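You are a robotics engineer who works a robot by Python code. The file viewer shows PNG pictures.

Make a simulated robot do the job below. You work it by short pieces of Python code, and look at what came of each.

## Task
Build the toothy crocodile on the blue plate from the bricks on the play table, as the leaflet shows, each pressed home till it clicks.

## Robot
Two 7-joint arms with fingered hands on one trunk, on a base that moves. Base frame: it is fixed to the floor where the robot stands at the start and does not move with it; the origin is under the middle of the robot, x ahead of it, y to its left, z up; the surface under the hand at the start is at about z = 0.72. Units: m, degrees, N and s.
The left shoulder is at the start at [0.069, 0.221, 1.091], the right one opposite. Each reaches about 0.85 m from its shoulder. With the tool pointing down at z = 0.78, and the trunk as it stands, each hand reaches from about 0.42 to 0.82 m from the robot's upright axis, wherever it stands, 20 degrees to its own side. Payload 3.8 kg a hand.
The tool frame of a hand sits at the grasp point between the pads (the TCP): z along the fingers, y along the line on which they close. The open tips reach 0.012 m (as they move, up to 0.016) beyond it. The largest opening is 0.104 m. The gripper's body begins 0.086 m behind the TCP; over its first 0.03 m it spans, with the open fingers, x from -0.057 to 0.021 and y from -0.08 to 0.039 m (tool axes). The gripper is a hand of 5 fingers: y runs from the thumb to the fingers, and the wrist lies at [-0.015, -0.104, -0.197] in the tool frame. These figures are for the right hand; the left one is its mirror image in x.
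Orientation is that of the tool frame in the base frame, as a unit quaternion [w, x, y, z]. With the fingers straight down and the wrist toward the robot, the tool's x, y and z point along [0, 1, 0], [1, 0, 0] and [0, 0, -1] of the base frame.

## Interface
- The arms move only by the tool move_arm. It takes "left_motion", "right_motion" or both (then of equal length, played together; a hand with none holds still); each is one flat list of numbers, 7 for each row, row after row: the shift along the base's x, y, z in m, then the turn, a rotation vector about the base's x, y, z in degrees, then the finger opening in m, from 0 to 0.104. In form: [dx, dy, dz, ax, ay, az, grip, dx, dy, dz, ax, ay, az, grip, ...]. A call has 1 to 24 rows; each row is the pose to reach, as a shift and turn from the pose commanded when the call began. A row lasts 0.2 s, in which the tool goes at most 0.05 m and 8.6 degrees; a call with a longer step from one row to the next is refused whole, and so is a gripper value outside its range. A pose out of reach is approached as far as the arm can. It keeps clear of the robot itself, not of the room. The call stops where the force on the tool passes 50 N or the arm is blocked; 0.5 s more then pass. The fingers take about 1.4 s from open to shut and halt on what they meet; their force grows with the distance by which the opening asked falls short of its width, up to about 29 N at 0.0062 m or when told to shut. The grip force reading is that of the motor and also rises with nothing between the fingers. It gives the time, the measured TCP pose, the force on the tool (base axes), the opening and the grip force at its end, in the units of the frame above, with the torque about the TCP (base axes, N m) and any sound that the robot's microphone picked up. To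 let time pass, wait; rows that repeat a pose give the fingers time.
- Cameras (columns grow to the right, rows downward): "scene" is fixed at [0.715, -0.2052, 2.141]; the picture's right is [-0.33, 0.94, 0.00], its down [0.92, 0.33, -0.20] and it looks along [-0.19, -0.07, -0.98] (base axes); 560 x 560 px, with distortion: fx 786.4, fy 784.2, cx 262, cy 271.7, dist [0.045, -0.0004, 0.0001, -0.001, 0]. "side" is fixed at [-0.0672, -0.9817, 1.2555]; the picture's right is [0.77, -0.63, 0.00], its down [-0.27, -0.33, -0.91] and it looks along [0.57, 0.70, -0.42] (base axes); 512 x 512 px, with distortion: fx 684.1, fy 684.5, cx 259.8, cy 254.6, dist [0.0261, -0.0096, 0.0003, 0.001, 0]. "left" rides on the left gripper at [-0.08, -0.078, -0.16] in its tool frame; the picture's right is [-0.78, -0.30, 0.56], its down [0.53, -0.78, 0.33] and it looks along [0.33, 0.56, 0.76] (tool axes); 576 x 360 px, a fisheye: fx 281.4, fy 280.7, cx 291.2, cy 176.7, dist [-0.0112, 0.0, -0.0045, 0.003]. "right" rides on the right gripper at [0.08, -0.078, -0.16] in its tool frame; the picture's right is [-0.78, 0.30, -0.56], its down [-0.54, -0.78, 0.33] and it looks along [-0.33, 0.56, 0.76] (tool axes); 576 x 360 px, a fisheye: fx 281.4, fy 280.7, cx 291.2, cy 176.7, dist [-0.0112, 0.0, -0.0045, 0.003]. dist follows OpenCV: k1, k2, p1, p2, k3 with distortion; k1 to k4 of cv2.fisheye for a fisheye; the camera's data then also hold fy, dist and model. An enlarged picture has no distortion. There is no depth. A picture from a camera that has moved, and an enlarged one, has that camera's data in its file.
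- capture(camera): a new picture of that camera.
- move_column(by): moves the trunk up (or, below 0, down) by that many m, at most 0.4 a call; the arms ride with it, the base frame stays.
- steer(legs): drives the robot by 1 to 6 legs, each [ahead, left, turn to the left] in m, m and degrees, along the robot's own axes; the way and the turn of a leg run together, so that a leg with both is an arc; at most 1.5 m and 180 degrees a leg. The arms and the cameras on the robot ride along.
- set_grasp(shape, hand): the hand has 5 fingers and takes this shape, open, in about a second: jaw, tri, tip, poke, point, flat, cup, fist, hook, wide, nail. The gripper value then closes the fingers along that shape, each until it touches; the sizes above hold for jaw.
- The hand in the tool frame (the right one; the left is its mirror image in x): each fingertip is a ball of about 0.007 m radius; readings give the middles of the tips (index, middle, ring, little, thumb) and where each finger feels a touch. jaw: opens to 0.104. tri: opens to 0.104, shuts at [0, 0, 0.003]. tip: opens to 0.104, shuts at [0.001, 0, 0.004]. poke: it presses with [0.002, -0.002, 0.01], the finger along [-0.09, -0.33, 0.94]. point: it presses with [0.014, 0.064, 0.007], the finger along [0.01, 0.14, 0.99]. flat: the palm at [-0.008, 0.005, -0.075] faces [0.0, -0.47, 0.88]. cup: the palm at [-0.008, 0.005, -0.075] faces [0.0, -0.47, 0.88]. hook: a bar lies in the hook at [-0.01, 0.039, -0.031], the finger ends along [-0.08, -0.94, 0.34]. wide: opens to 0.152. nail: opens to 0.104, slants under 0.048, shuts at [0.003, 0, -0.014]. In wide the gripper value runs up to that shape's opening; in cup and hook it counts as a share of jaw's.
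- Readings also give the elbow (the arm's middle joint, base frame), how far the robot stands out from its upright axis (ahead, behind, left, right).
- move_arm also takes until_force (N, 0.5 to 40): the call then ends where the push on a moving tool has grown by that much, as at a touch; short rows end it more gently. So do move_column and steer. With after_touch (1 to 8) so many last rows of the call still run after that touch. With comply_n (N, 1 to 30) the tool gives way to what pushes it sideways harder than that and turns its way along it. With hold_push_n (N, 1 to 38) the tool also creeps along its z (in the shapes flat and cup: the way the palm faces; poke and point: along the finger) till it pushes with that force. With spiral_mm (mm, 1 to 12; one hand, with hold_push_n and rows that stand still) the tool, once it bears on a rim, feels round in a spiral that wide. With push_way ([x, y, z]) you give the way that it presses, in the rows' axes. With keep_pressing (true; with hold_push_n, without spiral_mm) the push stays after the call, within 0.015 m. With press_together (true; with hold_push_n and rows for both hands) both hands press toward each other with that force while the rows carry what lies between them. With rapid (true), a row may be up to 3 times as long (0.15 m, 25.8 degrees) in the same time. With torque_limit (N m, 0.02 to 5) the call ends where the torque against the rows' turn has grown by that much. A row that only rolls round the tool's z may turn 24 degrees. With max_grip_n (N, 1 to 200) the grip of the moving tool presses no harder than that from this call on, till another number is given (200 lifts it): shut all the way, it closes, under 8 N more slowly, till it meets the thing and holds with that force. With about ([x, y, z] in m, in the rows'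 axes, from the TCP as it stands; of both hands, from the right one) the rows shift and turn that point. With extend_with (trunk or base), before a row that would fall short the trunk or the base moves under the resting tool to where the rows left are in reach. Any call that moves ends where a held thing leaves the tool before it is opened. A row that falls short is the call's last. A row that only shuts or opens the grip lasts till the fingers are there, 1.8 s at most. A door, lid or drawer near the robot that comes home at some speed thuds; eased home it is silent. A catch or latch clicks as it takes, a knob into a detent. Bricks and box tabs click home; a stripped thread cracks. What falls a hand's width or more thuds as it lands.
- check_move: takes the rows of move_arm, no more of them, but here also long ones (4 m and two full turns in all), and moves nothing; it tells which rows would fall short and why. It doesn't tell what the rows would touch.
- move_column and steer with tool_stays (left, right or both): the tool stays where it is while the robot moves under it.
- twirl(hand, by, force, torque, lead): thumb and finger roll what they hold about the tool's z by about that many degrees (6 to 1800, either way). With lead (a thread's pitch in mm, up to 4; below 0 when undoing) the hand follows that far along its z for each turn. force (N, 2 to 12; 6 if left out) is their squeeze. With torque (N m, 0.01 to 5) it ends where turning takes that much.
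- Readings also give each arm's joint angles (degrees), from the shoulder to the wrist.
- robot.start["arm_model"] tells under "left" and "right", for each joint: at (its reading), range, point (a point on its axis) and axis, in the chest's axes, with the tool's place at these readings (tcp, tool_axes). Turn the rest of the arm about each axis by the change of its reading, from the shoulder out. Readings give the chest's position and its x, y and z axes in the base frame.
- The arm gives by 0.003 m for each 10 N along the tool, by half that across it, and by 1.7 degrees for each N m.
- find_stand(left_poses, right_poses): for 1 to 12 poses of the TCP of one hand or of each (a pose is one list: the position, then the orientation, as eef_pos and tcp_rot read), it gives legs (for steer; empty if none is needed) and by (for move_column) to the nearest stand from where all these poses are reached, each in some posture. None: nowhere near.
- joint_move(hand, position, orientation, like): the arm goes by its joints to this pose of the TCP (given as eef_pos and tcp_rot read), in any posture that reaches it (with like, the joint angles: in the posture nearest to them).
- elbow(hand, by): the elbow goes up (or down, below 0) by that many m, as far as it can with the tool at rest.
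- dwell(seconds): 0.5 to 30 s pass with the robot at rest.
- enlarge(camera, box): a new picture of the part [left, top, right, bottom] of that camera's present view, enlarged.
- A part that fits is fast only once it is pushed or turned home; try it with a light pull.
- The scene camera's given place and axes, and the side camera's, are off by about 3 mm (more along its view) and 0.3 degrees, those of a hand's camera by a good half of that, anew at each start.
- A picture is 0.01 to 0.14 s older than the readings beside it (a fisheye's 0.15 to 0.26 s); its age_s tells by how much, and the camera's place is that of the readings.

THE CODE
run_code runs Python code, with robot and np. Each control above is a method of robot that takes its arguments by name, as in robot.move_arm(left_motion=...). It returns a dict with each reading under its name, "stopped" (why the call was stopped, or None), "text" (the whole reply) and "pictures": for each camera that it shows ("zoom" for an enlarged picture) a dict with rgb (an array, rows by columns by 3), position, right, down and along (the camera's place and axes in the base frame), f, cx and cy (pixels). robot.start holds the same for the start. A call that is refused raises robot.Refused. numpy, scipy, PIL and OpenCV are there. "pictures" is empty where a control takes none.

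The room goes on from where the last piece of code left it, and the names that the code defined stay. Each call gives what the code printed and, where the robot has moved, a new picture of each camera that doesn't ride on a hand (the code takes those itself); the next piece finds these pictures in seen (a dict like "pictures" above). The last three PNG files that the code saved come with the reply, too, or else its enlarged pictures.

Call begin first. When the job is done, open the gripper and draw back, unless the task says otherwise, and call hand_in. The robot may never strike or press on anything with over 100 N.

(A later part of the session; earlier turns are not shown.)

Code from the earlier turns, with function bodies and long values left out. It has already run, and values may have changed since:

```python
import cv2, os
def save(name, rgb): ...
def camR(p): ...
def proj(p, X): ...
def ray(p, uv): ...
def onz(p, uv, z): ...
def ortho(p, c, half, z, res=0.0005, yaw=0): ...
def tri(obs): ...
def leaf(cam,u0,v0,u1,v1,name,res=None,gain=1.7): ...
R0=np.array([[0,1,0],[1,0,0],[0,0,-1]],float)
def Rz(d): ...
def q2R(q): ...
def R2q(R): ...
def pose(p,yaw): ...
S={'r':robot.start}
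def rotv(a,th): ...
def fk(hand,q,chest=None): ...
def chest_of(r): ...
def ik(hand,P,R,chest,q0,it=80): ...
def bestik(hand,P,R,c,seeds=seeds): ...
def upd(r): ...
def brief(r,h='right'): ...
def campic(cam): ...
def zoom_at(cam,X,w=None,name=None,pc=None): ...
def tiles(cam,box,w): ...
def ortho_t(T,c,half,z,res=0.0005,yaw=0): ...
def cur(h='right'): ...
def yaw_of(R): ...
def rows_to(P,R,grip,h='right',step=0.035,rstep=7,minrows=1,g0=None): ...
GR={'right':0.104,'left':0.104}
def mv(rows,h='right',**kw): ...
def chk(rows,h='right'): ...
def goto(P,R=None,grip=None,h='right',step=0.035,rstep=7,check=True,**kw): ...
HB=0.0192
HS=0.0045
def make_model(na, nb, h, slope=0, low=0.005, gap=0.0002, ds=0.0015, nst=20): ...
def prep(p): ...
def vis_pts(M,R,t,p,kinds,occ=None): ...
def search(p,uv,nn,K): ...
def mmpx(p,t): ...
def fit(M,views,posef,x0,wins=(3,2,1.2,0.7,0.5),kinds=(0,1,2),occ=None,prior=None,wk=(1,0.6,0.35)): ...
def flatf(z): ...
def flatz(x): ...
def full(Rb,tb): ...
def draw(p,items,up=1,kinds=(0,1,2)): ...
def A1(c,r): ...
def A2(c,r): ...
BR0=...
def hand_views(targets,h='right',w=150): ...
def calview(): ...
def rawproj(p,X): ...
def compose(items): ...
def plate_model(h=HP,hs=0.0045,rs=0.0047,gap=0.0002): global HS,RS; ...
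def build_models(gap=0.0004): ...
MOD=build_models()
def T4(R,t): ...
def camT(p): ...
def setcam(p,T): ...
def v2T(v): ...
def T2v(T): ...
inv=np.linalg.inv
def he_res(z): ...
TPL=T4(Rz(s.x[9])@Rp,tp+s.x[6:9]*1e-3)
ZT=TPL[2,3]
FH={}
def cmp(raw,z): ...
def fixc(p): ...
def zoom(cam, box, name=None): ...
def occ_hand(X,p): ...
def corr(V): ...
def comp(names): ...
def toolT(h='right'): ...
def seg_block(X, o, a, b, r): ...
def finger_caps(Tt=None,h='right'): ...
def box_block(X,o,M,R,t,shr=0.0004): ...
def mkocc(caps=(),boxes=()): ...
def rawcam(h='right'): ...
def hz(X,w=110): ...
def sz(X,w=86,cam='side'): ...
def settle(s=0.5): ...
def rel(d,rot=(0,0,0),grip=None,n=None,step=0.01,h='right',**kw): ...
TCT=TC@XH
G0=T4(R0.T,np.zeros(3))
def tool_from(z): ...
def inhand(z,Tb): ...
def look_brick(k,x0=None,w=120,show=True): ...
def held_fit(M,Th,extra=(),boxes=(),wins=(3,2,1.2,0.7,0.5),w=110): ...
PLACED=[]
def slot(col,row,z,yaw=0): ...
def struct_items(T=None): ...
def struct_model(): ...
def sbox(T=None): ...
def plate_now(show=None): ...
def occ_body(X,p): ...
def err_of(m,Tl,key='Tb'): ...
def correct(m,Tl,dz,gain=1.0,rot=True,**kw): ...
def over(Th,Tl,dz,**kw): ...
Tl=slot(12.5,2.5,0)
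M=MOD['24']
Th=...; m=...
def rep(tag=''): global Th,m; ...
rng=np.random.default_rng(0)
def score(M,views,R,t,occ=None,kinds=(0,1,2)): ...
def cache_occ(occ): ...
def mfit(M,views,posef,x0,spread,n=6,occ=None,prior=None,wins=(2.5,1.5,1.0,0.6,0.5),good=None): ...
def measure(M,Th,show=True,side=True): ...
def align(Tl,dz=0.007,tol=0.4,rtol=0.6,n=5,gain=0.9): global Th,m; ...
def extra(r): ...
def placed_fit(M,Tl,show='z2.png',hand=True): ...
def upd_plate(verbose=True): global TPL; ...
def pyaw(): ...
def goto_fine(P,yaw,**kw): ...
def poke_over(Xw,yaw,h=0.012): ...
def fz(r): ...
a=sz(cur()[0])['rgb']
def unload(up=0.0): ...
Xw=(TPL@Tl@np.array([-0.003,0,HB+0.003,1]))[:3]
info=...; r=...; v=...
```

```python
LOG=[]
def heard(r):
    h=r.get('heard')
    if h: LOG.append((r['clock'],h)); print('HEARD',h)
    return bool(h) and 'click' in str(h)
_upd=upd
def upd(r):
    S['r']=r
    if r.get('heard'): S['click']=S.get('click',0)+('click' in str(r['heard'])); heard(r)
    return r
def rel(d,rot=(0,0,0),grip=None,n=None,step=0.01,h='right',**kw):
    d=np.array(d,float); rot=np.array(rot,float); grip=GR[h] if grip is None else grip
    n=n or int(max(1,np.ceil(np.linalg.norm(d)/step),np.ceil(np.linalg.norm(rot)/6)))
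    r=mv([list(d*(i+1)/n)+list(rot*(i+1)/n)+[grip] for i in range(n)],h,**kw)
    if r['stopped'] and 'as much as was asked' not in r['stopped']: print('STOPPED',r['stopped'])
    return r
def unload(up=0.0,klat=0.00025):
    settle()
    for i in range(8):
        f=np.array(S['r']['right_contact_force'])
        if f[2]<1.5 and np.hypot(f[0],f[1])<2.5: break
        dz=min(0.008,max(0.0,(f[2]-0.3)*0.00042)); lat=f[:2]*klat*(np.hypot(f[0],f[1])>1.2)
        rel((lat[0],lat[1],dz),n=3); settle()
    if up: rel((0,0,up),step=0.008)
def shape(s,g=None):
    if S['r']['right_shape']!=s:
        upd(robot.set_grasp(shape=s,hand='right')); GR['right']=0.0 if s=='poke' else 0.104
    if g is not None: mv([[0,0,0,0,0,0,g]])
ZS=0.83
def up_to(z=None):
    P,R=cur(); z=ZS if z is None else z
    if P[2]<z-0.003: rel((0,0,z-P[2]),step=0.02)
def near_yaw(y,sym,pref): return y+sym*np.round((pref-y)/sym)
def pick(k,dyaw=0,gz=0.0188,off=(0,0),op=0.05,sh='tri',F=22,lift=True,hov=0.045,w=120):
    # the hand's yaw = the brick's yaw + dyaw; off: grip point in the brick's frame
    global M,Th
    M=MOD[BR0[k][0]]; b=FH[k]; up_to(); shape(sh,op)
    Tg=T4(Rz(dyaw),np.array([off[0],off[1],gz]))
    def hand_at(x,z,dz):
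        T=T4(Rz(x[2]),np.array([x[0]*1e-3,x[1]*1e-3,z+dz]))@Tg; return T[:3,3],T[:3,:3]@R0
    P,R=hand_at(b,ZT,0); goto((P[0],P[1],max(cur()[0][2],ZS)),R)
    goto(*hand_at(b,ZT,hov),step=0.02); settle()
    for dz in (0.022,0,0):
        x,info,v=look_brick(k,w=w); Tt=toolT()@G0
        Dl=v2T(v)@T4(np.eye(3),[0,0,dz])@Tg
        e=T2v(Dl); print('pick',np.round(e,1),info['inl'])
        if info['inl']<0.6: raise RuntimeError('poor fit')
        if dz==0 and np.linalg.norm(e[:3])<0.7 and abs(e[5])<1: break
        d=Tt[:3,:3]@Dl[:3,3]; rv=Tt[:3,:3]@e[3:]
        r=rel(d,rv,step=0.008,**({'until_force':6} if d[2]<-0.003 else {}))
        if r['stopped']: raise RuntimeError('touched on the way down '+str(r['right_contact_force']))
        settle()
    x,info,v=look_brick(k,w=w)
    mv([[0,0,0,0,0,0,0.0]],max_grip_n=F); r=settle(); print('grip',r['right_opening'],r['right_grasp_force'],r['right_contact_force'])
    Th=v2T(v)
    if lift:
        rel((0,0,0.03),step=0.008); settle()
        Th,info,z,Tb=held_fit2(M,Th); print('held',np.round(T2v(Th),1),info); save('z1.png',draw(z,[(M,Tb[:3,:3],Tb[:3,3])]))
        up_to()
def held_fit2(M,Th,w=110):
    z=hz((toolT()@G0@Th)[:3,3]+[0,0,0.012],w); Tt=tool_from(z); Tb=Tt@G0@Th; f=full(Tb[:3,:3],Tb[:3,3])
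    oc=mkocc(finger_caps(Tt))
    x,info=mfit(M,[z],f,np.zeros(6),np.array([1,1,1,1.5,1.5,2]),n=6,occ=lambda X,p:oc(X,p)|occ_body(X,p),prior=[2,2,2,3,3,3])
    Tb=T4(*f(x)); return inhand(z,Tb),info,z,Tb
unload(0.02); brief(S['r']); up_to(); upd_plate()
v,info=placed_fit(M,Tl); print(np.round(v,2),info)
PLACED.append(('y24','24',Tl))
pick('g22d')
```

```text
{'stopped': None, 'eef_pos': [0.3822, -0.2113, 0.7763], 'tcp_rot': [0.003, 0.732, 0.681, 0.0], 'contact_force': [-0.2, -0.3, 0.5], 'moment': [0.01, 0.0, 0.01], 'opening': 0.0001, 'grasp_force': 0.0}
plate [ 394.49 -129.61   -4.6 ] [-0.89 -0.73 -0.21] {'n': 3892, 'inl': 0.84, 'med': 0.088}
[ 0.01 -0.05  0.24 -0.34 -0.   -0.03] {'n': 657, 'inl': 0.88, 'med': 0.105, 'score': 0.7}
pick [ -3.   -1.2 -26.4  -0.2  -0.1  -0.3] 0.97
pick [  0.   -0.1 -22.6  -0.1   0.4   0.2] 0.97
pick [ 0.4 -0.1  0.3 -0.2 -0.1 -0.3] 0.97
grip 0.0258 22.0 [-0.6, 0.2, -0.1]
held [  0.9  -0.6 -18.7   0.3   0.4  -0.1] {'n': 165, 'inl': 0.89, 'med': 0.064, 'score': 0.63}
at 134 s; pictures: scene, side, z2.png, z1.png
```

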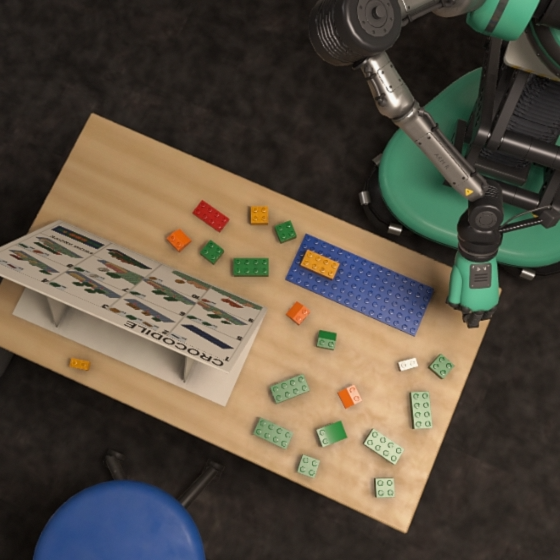

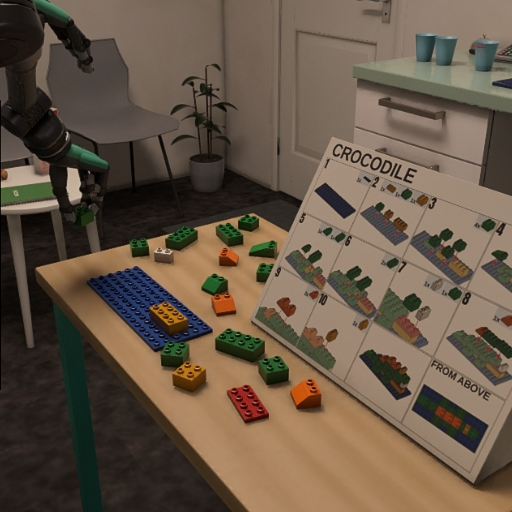

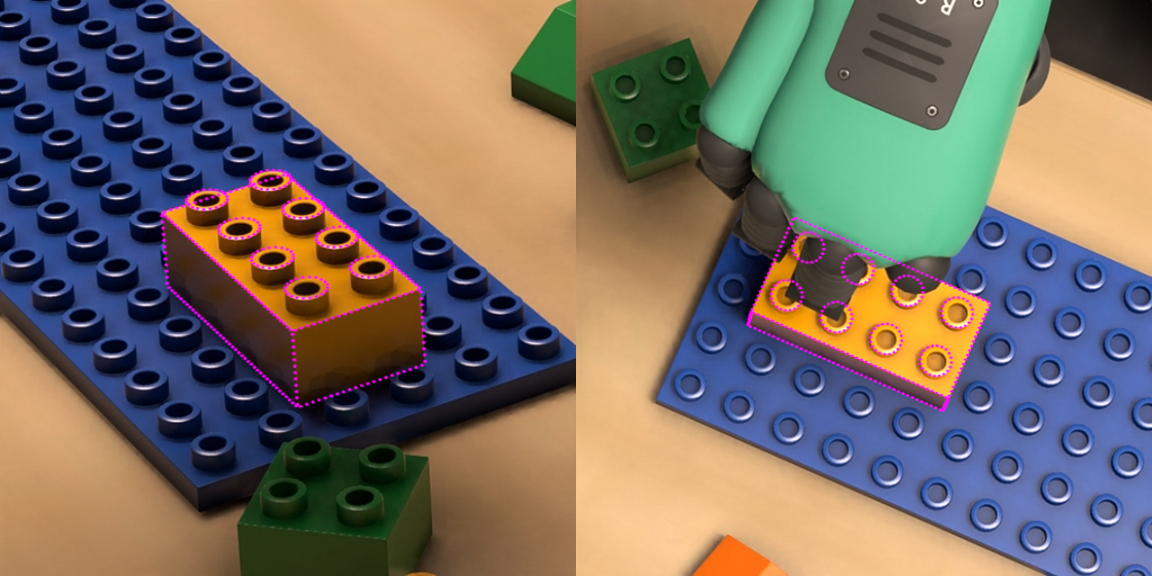

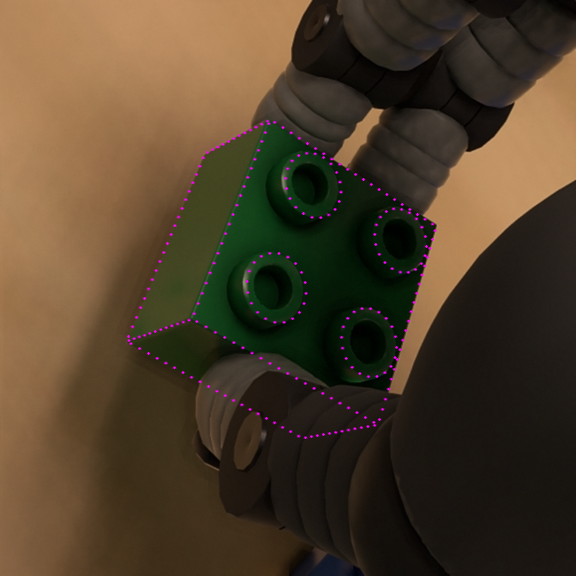

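```python
goto((0.36,0.36,1.02),h='left')
def seat(Tl,pre=0.045):
    up_to(); T=TPL@Tl@inv(Th)@inv(G0)
    goto((T[0,3],T[1,3],max(cur()[0][2],T[2,3]+pre)),T[:3,:3]); over(Th,Tl,pre,step=0.02); over(Th,Tl,0.012,step=0.01,until_force=5); settle()
    ok=align(Tl); print('aligned',ok)
    return ok
def touch(Tl,d=0.009):
    global Th,m
    r=rel((0,0,-d),n=int(d/0.001),until_force=4); r=settle()
    m=measure(M,Th); Th=m['Th']; e=err_of(m,Tl); print('touch',np.round(e,2),m['q'],r['right_contact_force']); return e
def push(F,n=7,lat=(0,0),**kw):
    c=S.get('click',0)
    r=mv([[lat[0],lat[1],0,0,0,0,0]]*n,hold_push_n=F,push_way=[0,0,-1],**kw)
    print('push',F,r['stopped'],r['right_contact_force'],r['right_moment'],r['right_eef_pos'])
    return S.get('click',0)>c
def look(Tl,tag='now'):
    global Th,m
    m=measure(M,Th); Th=m['Th']; e=err_of(m,Tl); print(tag,np.round(e,2),m['q'],np.round(T2v(Th),1)); return e
Tl=slot(3.5,2.5,0)
seat(Tl); e=touch(Tl)
```

```text
al [-2.77  0.73 10.77 -0.97  0.77 -1.79] [-2.2  0.3  9.9] (0.65, 0.85, np.float64(0.52)) [ -0.4   0.1 -17.9  -0.8   0.9  -1.7]
al [-0.12 -0.11  7.74 -0.36 -0.32  0.33] [ 0.3 -0.4  6.9] (0.63, 0.85, np.float64(0.49)) [ -0.4  -0.1 -17.9  -0.9   0.8  -1.4]
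aligned True
touch [ 0.   -0.07  3.67 -2.12 -0.18  0.33] (0.63, 0.81, np.float64(0.48)) [-1.7, -0.4, 1.0]
at 144 s; pictures: scene, side, z1.png
```

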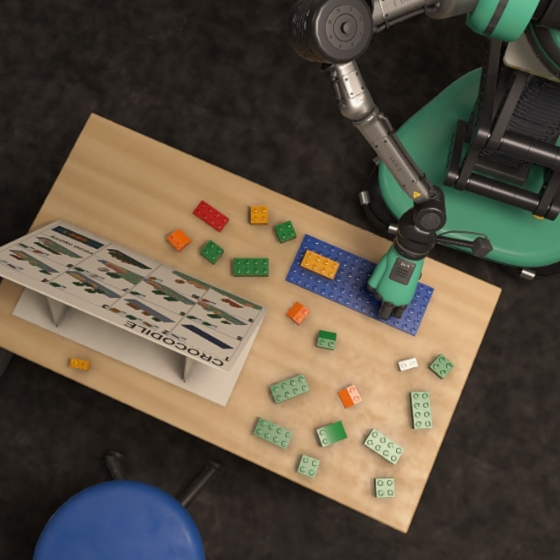

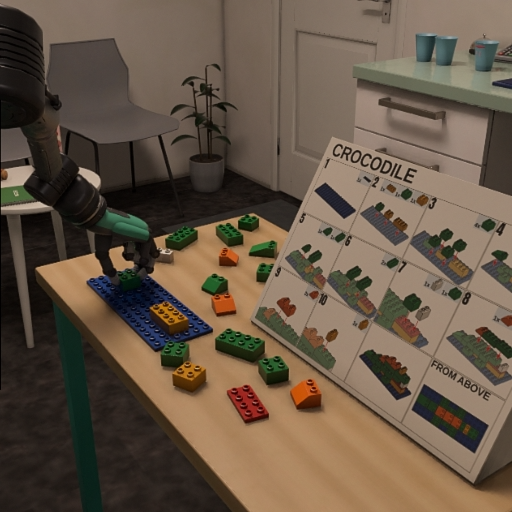

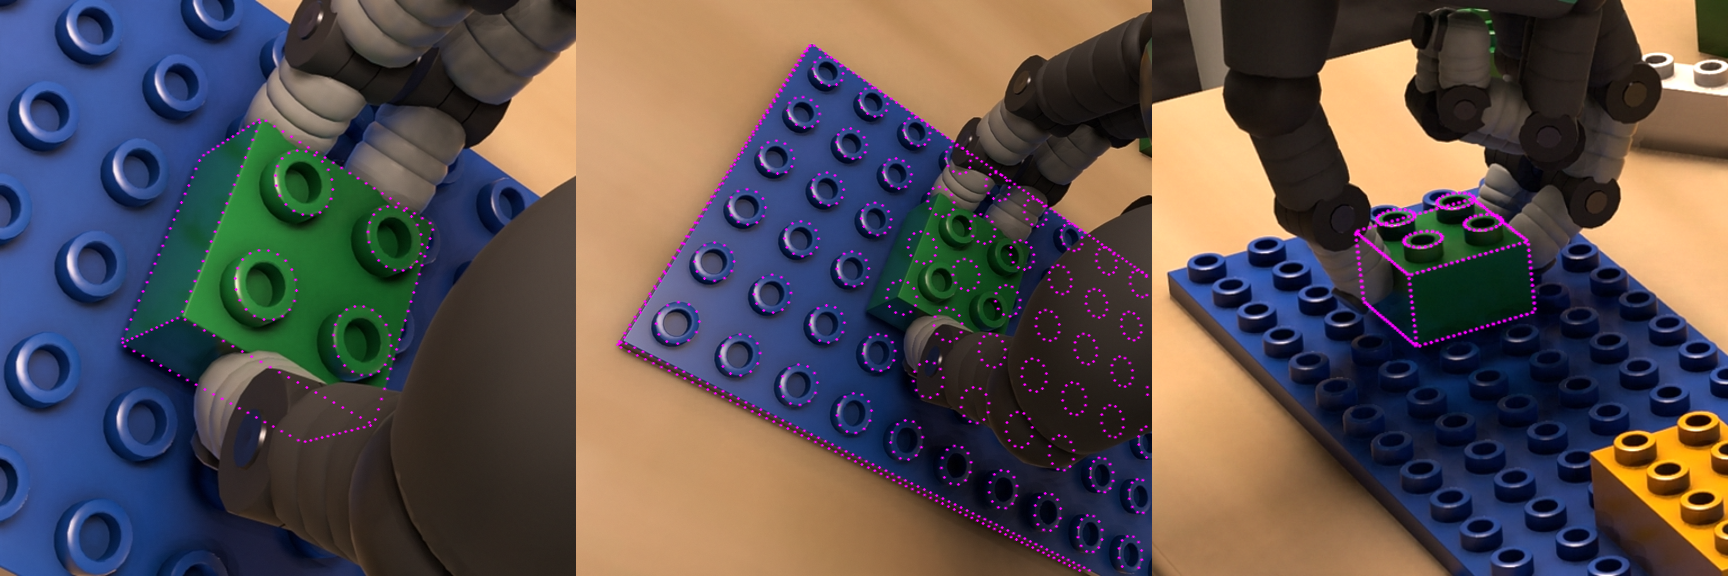

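```python
c=push(14,max_grip_n=200); e=look(Tl)
if not c: c=push(20); e=look(Tl)
print(c)
```

```text
HEARD click
push 14 None [-2.4, -5.1, 14.2] [0.0, 0.12, -0.14] [0.4009, -0.0673, 0.7431]
now [-0.11 -0.11  0.52 -0.87 -0.14  0.42] (0.61, 0.83, np.float64(0.47)) [ -1.4   0.3 -16.7  -1.3   1.3  -0.7]
True
at 146 s; pictures: scene, side, z1.png
```

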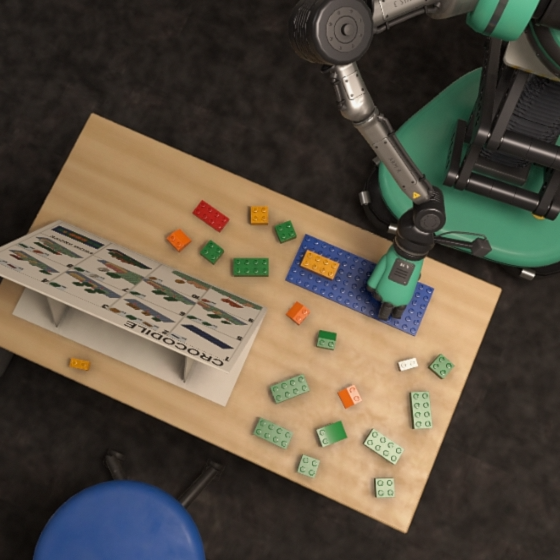

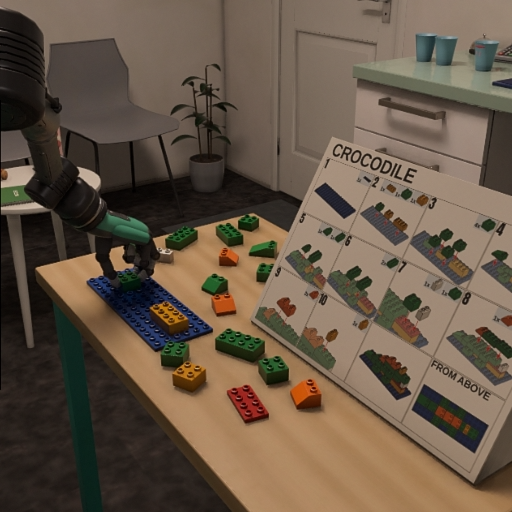

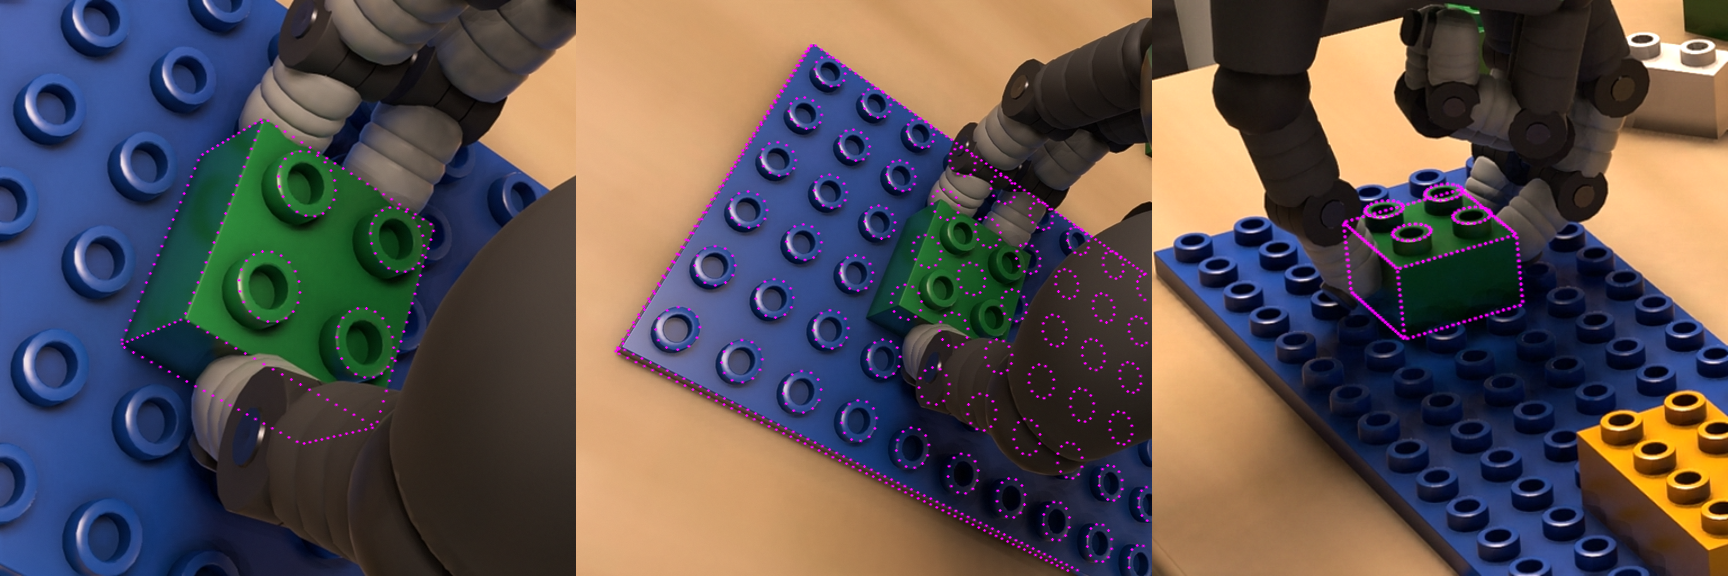

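```python
def release(op=0.044,up=0.03):
    unload(); mv([[0,0,0,0,0,0,op]]); r=settle()
    r=rel((0,0,up),step=0.006); up_to()
def done(k,mk,Tl):
    upd_plate(); v,info=placed_fit(MOD[mk],Tl); print('placed',k,np.round(v,2),info)
    if not any(p[0]==k for p in PLACED): PLACED.append((k,mk,Tl))
    return v
def good(e,zmax=4.3): return np.hypot(e[0],e[1])<0.7 and abs(e[5])<1.8 and e[2]<zmax
release(); done('g22d','22',Tl)
pick('y22')
Tl=slot(7.5,2.5,0)
seat(Tl); e=touch(Tl)
if good(e):
    c=push(14,max_grip_n=200); e=look(Tl)
    if not c: c=push(19); e=look(Tl)
    print('click',c)
```

```text
plate [ 395.21 -129.86   -4.18] [ 0.72 -0.25  0.43] {'n': 4364, 'inl': 0.85, 'med': 0.096}
placed g22d [-0.06  0.29  0.06 -0.75  0.15 -0.03] {'n': 306, 'inl': 0.79, 'med': 0.123, 'score': 0.5}
pick [ -1.2   0.1 -26.8   0.1  -0.1   0.3] 0.98
pick [  0.4  -0.3 -21.1   0.1  -0.1  -0.2] 0.94
pick [ 0.  -0.3  0.9  0.2 -0.1 -0.1] 0.95
grip 0.0237 22.0 [0.2, 0.8, 1.0]
held [  0.9  -1.4 -18.8  -1.8   0.5   1.3] {'n': 160, 'inl': 0.99, 'med': 0.045, 'score': 0.88}
al [-0.16  1.71 11.74  0.1   0.17  2.01] [ 0.4  1.3 10.8] (0.71, 0.89, np.float64(0.64)) [ -0.1  -0.6 -17.2  -1.6   0.8   3. ]
al [-0.98  0.53  7.14  0.18  0.   -1.27] [-0.5  0.1  6.5] (0.69, 0.9, np.float64(0.65)) [ -0.2  -0.2 -17.4  -1.5   0.6   1.8]
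al [ 0.52  0.02  6.77  0.2   0.01 -0.27] [ 1.  -0.4  6. ] (0.7, 0.9, np.float64(0.65)) [ -0.2  -0.1 -17.2  -1.5   0.6   1.8]
al [-0.54  0.31  6.36 -0.24 -0.21  0.21] [ 0.  -0.1  5.5] (0.7, 0.9, np.float64(0.64)) [ -0.2  -0.1 -17.3  -1.5   0.6   1.8]
al [ 0.12 -0.52  7.7   0.11 -0.03 -0.27] [ 0.4 -0.7  7.3] (0.7, 0.9, np.float64(0.65)) [ -0.1  -0.3 -17.5  -1.6   0.5   1.8]
aligned False
touch [ 0.68 -0.14  4.52  0.43  0.08 -2.48] (0.69, 0.9, np.float64(0.63)) [-1.2, 0.7, 1.0]
at 181 s; pictures: scene, side, z2.png, z1.png
```

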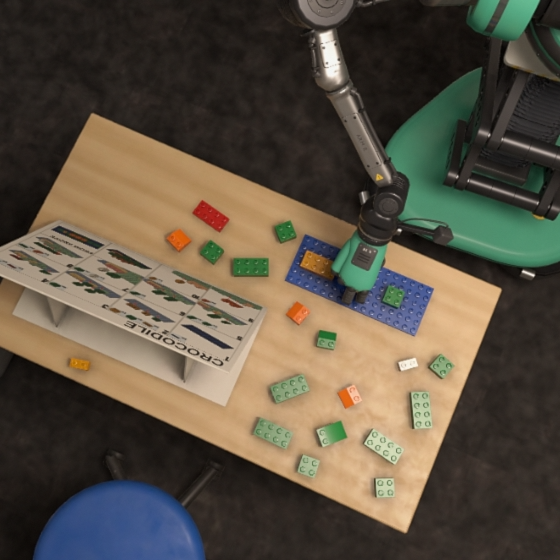

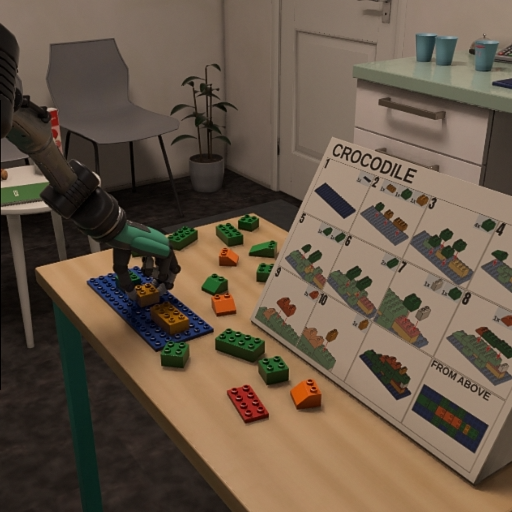

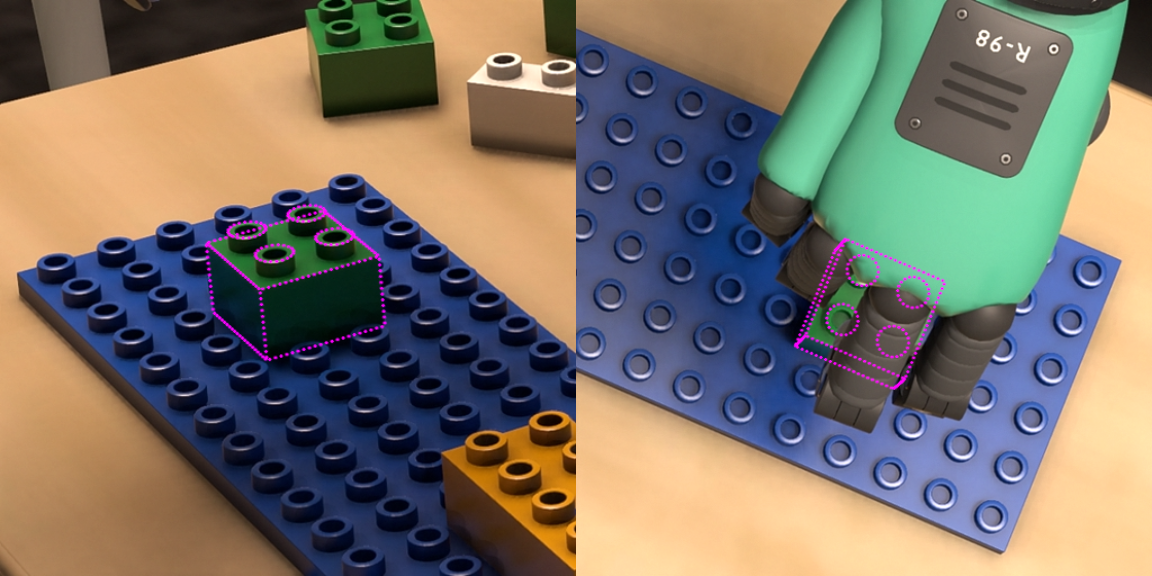

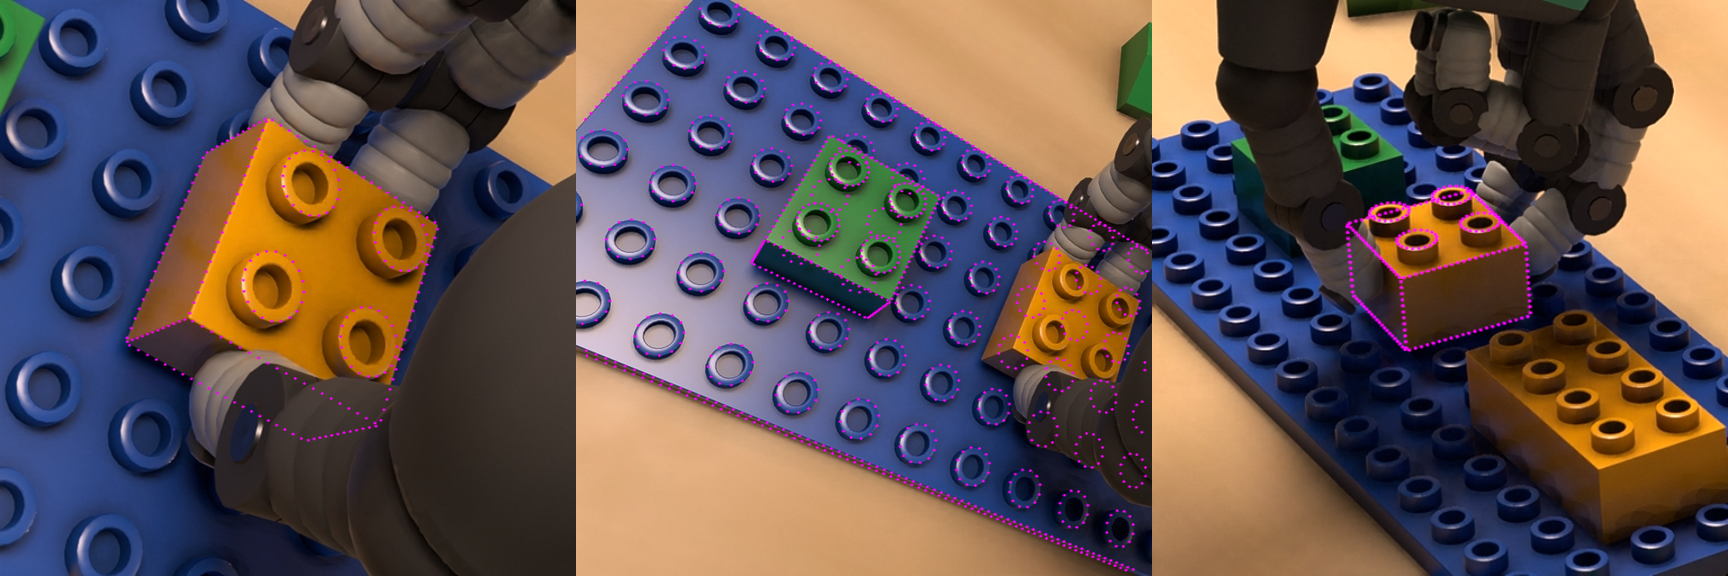

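```python
def nudge(Tl,e,F=2.5,gain=1.0):
    Tg=TPL@Tl; Tb=m['Tb']; Dm=T4(np.eye(3),Tg[:3,3]*[1,1,0])@T4(Rz(-e[5]),np.zeros(3))@T4(np.eye(3),-Tb[:3,3]*[1,1,0])
    d=((Dm@m['Tt'])[:3,3]-m['Tt'][:3,3])*gain; a=-e[5]*gain
    rows=[[d[0]*f,d[1]*f,0,0,0,a*f,0] for f in (.33,.66,1,1,1)]
    mv(rows,hold_push_n=F,push_way=[0,0,-1]); settle()
    return look(Tl,'nudged')
def press_home(Tl,e,Fs=(14,19),zmax=4.3):
    for i in range(4):
        if good(e,zmax): break
        e=nudge(Tl,e)
    if not good(e,zmax): print('NOT SEATED'); return False
    for F in Fs:
        c=push(F,max_grip_n=200); e=look(Tl)
        if c: return True
    return False
print(press_home(Tl,e))
```

```text
nudged [ 0.16 -2.14  3.31 -0.21 -0.74  0.64] (0.44, 0.91, np.float64(0.19)) [ -0.3  -0.6 -17.6  -2.   -0.4   0.3]
nudged [-0.22 -0.21  3.32 -0.82  0.03  0.31] (0.71, 0.91, np.float64(0.23)) [ -0.8  -0.8 -17.2  -2.5   0.5   1.1]
HEARD click
push 14 None [-3.0, -2.4, 13.4] [0.0, 0.1, -0.11] [0.3961, -0.1286, 0.7436]
now [ 1.32 -0.36 -1.46 -0.69 -0.29  0.87] (0.46, 0.88, np.float64(0.15)) [ -0.3  -1.1 -16.8  -2.6   0.4   1.4]
True
at 186 s; pictures: scene, side, z1.png
```

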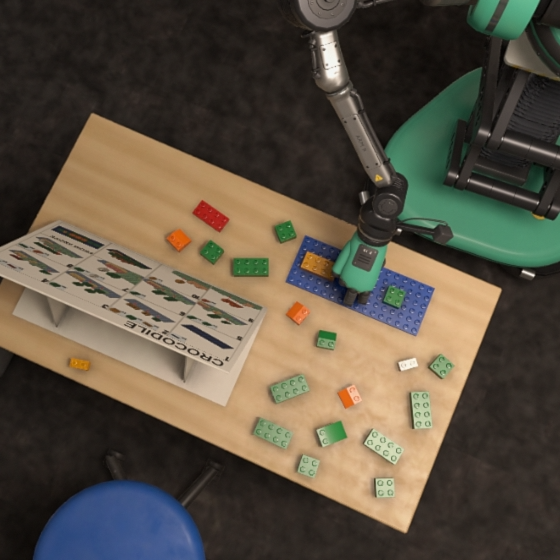

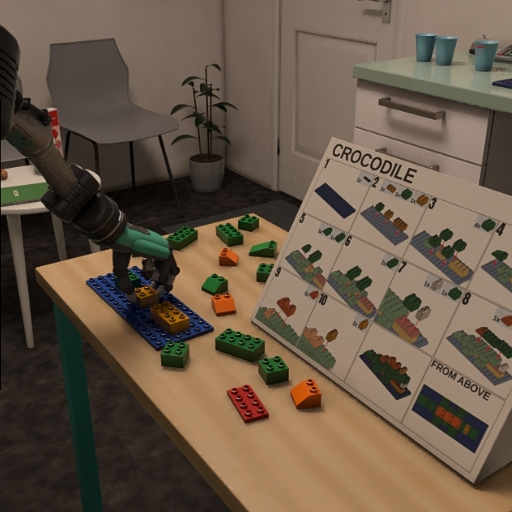

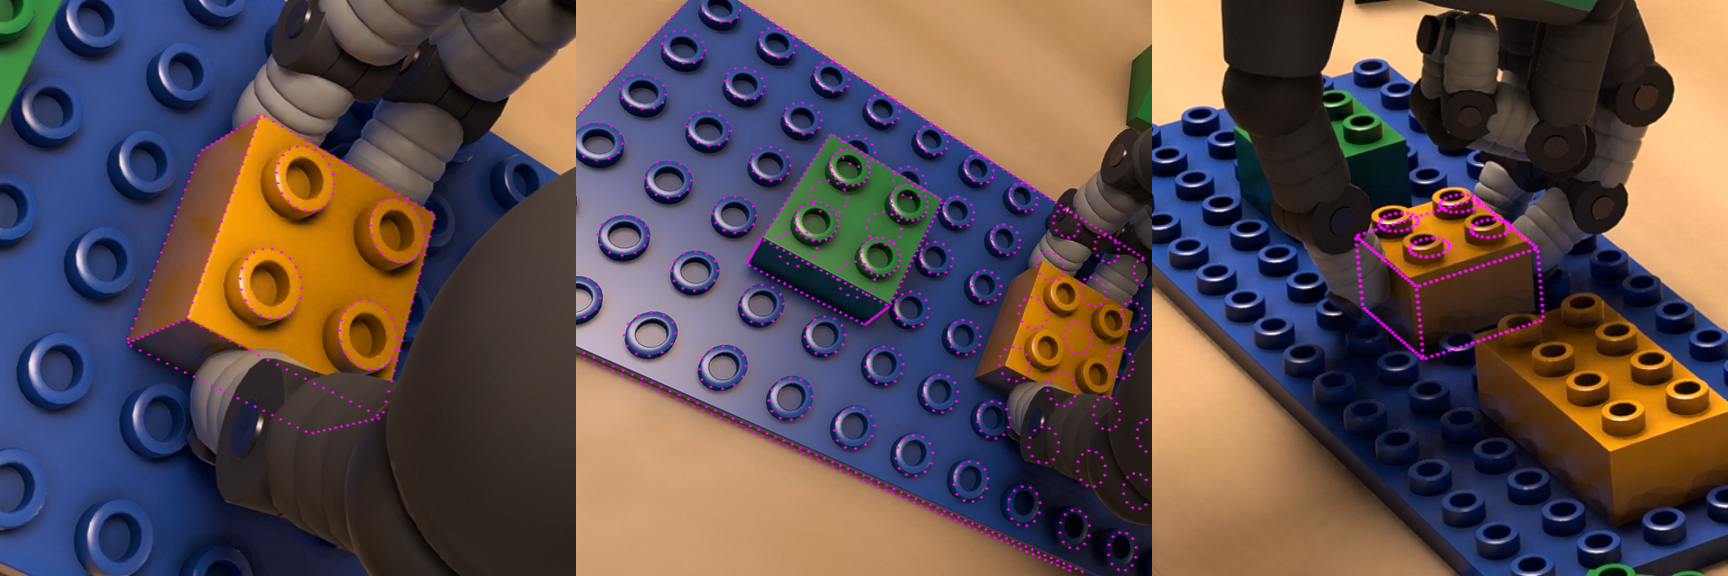

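```python
release(); done('y22','22',Tl)
def mfit(M,views,posef,x0,spread,n=6,occ=None,prior=None,wins=(2.5,1.5,1.0,0.6,0.5),good=None,nmax=None):
    best=None; x0=np.array(x0,float); oc=cache_occ(occ) if occ else None
    for i in range(nmax or n):
        if i>=n and best is not None and (good is None or best[0]>good): break
        base=best[1] if (best is not None and i>=n and i%2) else x0
        xs=base+(rng.normal(size=len(x0))*spread*(1.5 if i>=n else 1) if i else 0)
        try: x,info=fit(M,views,posef,xs,wins=wins,occ=oc,prior=prior)
        except Exception as e: continue
        s=score(M,views,*posef(x),occ=oc)
        if best is None or s>best[0]: best=(s,x,info)
    best[2]['score']=round(float(best[0]),2); return best[1],best[2]
def plate_now(V=None,boxes=(),caps=None):
    V=V or [sz(TPL[:3,:3]@np.array([0,s,0.01])+TPL[:3,3],90 if cam=='side' else 100,cam) for cam in('scene','side') for s in(-0.06,0.06)]
    x0=[TPL[0,3]*1e3,TPL[1,3]*1e3,pyaw()]
    x,info=mfit(struct_model(),V,flatf(ZT),x0,np.array([1.5,1.5,0.7]),n=2,nmax=8,good=0.42,wins=(3,2,1,0.6),occ=mkocc(finger_caps() if caps is None else caps,sbox()+list(boxes)))
    return x,np.round(x-x0,2),info
def measure(M,Th,show=True,side=None):
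    global TPL
    side=SIDE if side is None else side
    Tb0=toolT()@G0@Th; c=Tb0[:3,3]
    z=hz(c+[0,0,0.012],110)
    cl=inv(TPL)@np.r_[c,1]
    dirn=(inv(TPL)@toolT()@G0)[:3,1]
    far=(TPL@np.array([np.clip(cl[0]+0.04*dirn[0],-0.02,0.02),np.clip(cl[1]+0.045*dirn[1],-0.08,0.08),0.015,1]))[:3]
    zw=hz(far,190); s=sz(c+[0,0,0.005]); sw=sz(TPL[:3,3],170,'scene')
    big=lambda Tb:(dict(M,h=M['h']+HS,a=M['a']+.001,b=M['b']+.001),Tb[:3,:3],Tb[:3,3])
    xp,dp,ip=plate_now([s,sw],[big(Tb0)]); TPL=T4(*flatf(ZT)(xp))
    Ca=camT(z); Cb=toolT()@TCT; Cm=Ca@v2T(0.5*T2v(inv(Ca)@Cb)); z=setcam(z,Cm); zw=setcam(zw,Cm)
    Tt=tool_from(z); Tb=Tt@G0@Th; SM=struct_model()
    occ=mkocc(finger_caps(Tt),sbox()+[big(Tb)])
    occ2=lambda X,p: occ(X,p)|occ_body(X,p)
    x,i1=mfit(SM,[z,zw],full(TPL[:3,:3],TPL[:3,3]),np.zeros(6),np.array([1.2,1.2,1.2,.05,.05,.1]),n=4,nmax=16,good=0.55,occ=occ2,prior=[3,3,3,.15,.15,.5])
    D=TPL@inv(T4(*full(TPL[:3,:3],TPL[:3,3])(x))); z=setcam(z,D@camT(z)); zw=setcam(zw,D@camT(zw))
    Tt=tool_from(z); Tb=Tt@G0@Th; occ=mkocc(finger_caps(Tt),sbox()); occ2=lambda X,p: occ(X,p)|occ_body(X,p)
    f=full(Tb[:3,:3],Tb[:3,3])
    xb,i2=mfit(M,[z],f,np.zeros(6),np.array([.7,.7,.7,1,1,1.5]),n=4,nmax=10,good=0.6,occ=occ2,prior=[2,2,2,3,3,3]); Th1=T4(*f(xb)); Tb=Th1; i3=None
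    if side:
        xs,i3=fit(M,[z,s],f,xb,wins=(1.5,1,0.6,0.5),occ=occ2,prior=[2,2,2,3,3,3]); Tb=T4(*f(xs)); i3=round(float(score(M,[s],*f(xs),occ=occ2)),2)
    if show:
        it=[(M,Tb[:3,:3],Tb[:3,3])]
        ims=[draw(z,it),draw(zw,struct_items()),cv2.resize(np.clip(draw(s,it)*1.5,0,255).astype(np.uint8),(576,576))]
        save('z1.png',np.hstack(ims))
    return dict(Tb=Tb,Tb_hand=Th1,Th=inhand(z,Tb),Tt=Tt,x=x,q=(ip['score'],i1['score'],i2['score'],i3))
SIDE=True
def align(Tl,dz=0.007,tol=0.45,rtol=0.9,n=6,gain=0.7):
    global Th,m
    for i in range(n):
        m=measure(M,Th); Th=m['Th']; e=err_of(m,Tl); print('al',np.round(e,2),np.round(err_of(m,Tl,'Tb_hand')[:3],1),m['q'],np.round(T2v(Th),1))
        if np.hypot(e[0],e[1])<tol and np.abs(e[3:]).max()<rtol and abs(e[2]-dz*1e3)<1.5: return True
        if i<n-1: correct(m,Tl,dz,gain=gain if np.linalg.norm(e[:3]-[0,0,dz*1e3])<2 else 0.95); settle(0.6)
    return False
upd_plate()
# step 3: far legs first (thumb in the hole), g22e and g22f
pick('g22e',op=0.048)
```

```text
plate [ 395.46 -129.41   -3.69] [0.25 0.45 0.49] {'n': 2708, 'inl': 0.44, 'med': 0.283}
placed y22 [-0.15  0.02  0.06  0.17 -0.76  1.17] {'n': 257, 'inl': 0.64, 'med': 0.206, 'score': 0.42}
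plate [ 395.04 -129.56   -1.21] [-0.42 -0.15  2.48] {'n': 5116, 'inl': 0.77, 'med': 0.127, 'score': 0.6}
pick [ -1.2  -1.2 -23.8   0.2  -0.1  -0.1] 0.95
pick [ -0.7   0.8 -20.5   0.1  -0.1  -0.1] 0.97
pick [ 1.  -1.2 -0.3  0.1 -0.  -0.2] 0.97
grip 0.0238 21.9 [0.0, 0.4, -0.7]
held [  1.1  -0.5 -17.8  -1.3   0.9   0.7] {'n': 168, 'inl': 1.0, 'med': 0.055, 'score': 0.83}
at 209 s; pictures: scene, side, z2.png, z1.png
```

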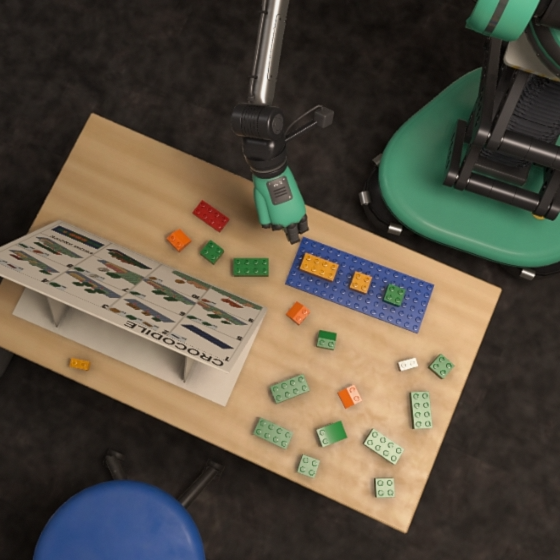

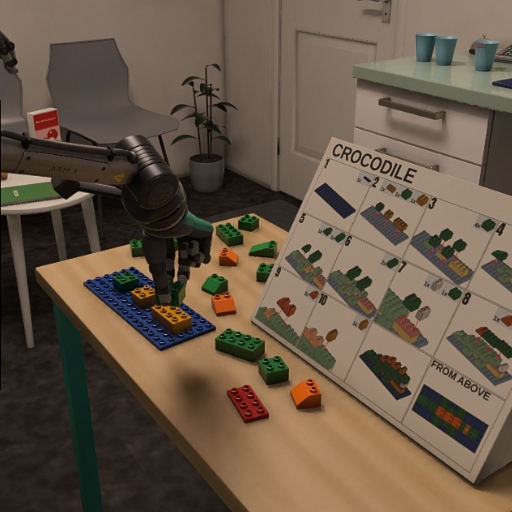

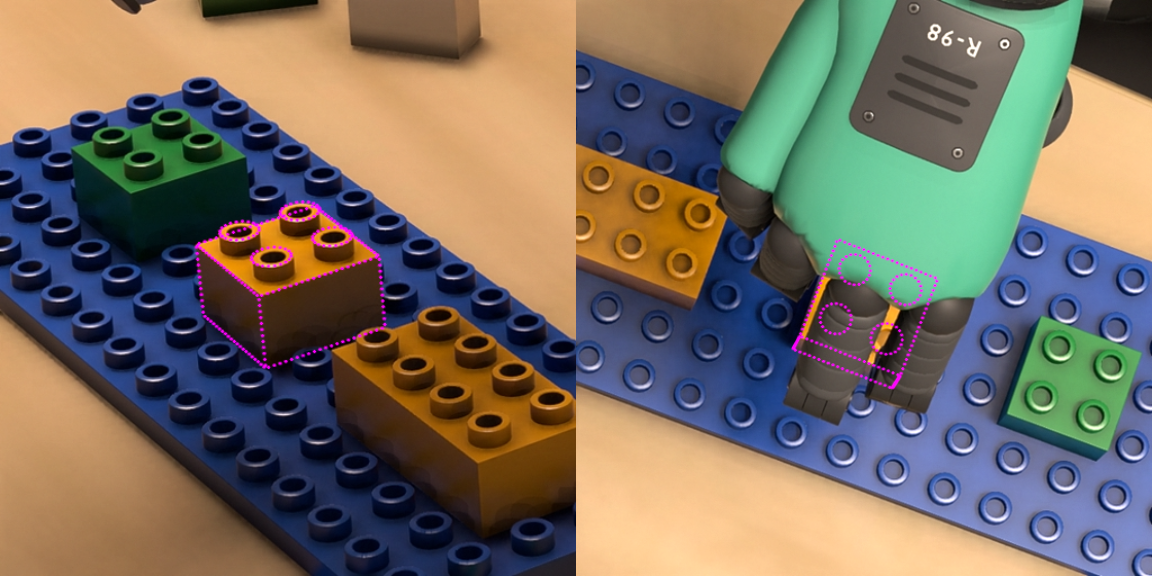

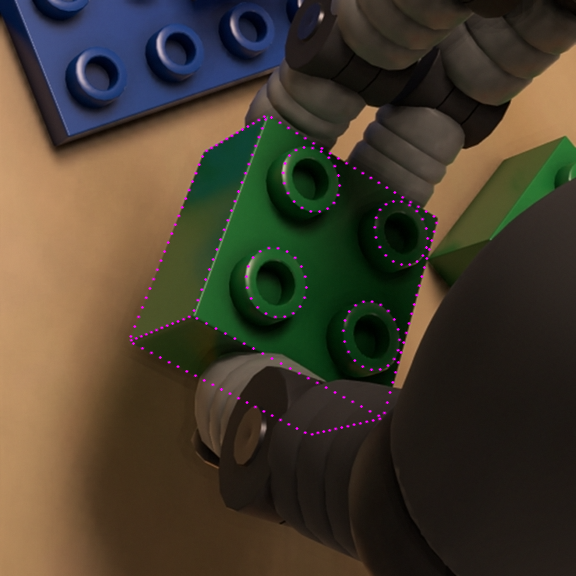

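```python
def unload(up=0.0,klat=0.00025):
    settle()
    for i in range(8):
        f=np.array(S['r']['right_contact_force']); mz=S['r']['right_moment'][2]
        if f[2]<1.5 and np.hypot(f[0],f[1])<2.5: break
        dz=min(0.008,max(0.0,(f[2]-0.3)*0.00042)); lat=f[:2]*klat*(np.hypot(f[0],f[1])>1.2)
        a=np.clip(mz*5,-1,1) if (abs(mz)>0.04 and S['r']['right_shape']!='poke') else 0
        rel((lat[0],lat[1],dz),(0,0,a),n=3); settle()
    if up: rel((0,0,up),step=0.008)
def shifted(Tl,o): return T4(np.eye(3),np.array([o[0],o[1],0]))@Tl
def seat(Tl,o=(0,0),pre=0.045,high=None,tolh=0.7):
    up_to(); Ts=shifted(Tl,o); T=TPL@Ts@inv(Th)@inv(G0)
    goto((T[0,3],T[1,3],max(cur()[0][2],T[2,3]+pre)),T[:3,:3])
    if high:
        over(Th,Ts,high+0.004,step=0.015); settle(); align(Ts,high,tol=tolh,n=5)
        r=rel((0,0,0.008-high),step=0.002,until_force=4); settle()
        if r['stopped']: print('touched early',r['right_contact_force']); look(Tl); return False
    else:
        over(Th,Ts,pre,step=0.02); over(Th,Ts,0.012,step=0.01,until_force=5); settle()
    align(Tl); return True
Tl=slot(9.5,4.5,0)
if seat(Tl,o=(0.002,0),high=0.028):
    e=touch(Tl); c=press_home(Tl,e); print('click',c)
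```

```text
al [ 0.8  -1.06 30.72 -0.39  0.41  0.11] [ 1.4 -1.5 29.7] (0.54, 0.72, 0.8, 0.46) [  0.1  -0.4 -16.4  -1.4   1.4   0.7]
al [-1.25 -0.19 28.18  1.1  -0.4   0.68] [-0.7 -0.6 27.1] (0.55, 0.7, 0.78, 0.51) [ -0.1  -0.1 -16.2  -0.6   0.9   1.3]
al [-0.04 -0.38 28.43  0.47 -0.23  0.3 ] [ 0.3 -0.6 27.8] (0.55, 0.72, 0.8, 0.5) [ -0.   -0.2 -16.6  -0.6   0.8   1.4]
al [ 1.14 -0.24  7.94  0.46 -0.1  -0.51] [ 1.8 -0.7  6.9] (0.54, 0.73, 0.79, 0.53) [ -0.3   0.1 -16.4  -0.5   0.8   0.7]
al [ 0.45  0.17  7.23  0.03 -0.32 -0.52] [ 1.  -0.2  6.3] (0.54, 0.71, 0.8, 0.52) [ -0.3   0.1 -16.3  -0.5   0.8   0.7]
al [-0.3  -1.27  6.9  -0.19  0.17 -0.06] [ 0.3 -1.7  6. ] (0.54, 0.72, 0.81, 0.5) [ -0.4   0.2 -16.3  -0.5   0.8   0.7]
al [-0.44 -0.32  7.5  -0.2   0.18 -0.06] [ 0.1 -0.7  6.6] (0.54, 0.72, 0.8, 0.5) [ -0.4   0.2 -16.3  -0.5   0.8   0.7]
al [ 1.01  0.15  7.06  0.08 -0.28 -0.08] [ 1.6 -0.3  6.1] (0.54, 0.72, 0.8, 0.49) [ -0.4   0.2 -16.3  -0.5   0.8   0.6]
al [ 0.97  0.1   7.04  0.02 -0.25 -0.05] [ 1.6 -0.4  6. ] (0.54, 0.72, 0.81, 0.48) [ -0.4   0.2 -16.3  -0.5   0.8   0.7]
touch [ 0.37  0.87  4.01 -0.99  0.15 -0.05] (0.54, 0.71, 0.79, 0.49) [-0.4, -0.7, 0.9]
nudged [ 0.12 -0.39  2.94 -0.33  0.18 -0.03] (0.55, 0.71, 0.78, 0.36) [ -0.3  -0.1 -16.6  -1.1   1.1   0.5]
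push 14 None [-2.1, -1.0, 14.3] [0.03, 0.17, 0.06] [0.4252, -0.1613, 0.7428]
now [-0.07 -0.17  1.   -0.63 -0.49 -0.61] (0.54, 0.72, 0.74, 0.56) [ -0.5  -0.7 -15.6  -1.5   0.5  -0.3]
push 19 None [-2.4, -1.3, 18.4] [0.05, 0.3, 0.09] [0.4266, -0.1618, 0.7423]
now [-0.08 -0.24  0.75 -1.28 -0.14 -0.43] (0.55, 0.72, 0.77, 0.54) [ -0.4  -1.4 -15.7  -2.2   0.8  -0.1]
click False
at 230 s; pictures: scene, side, z1.png
```

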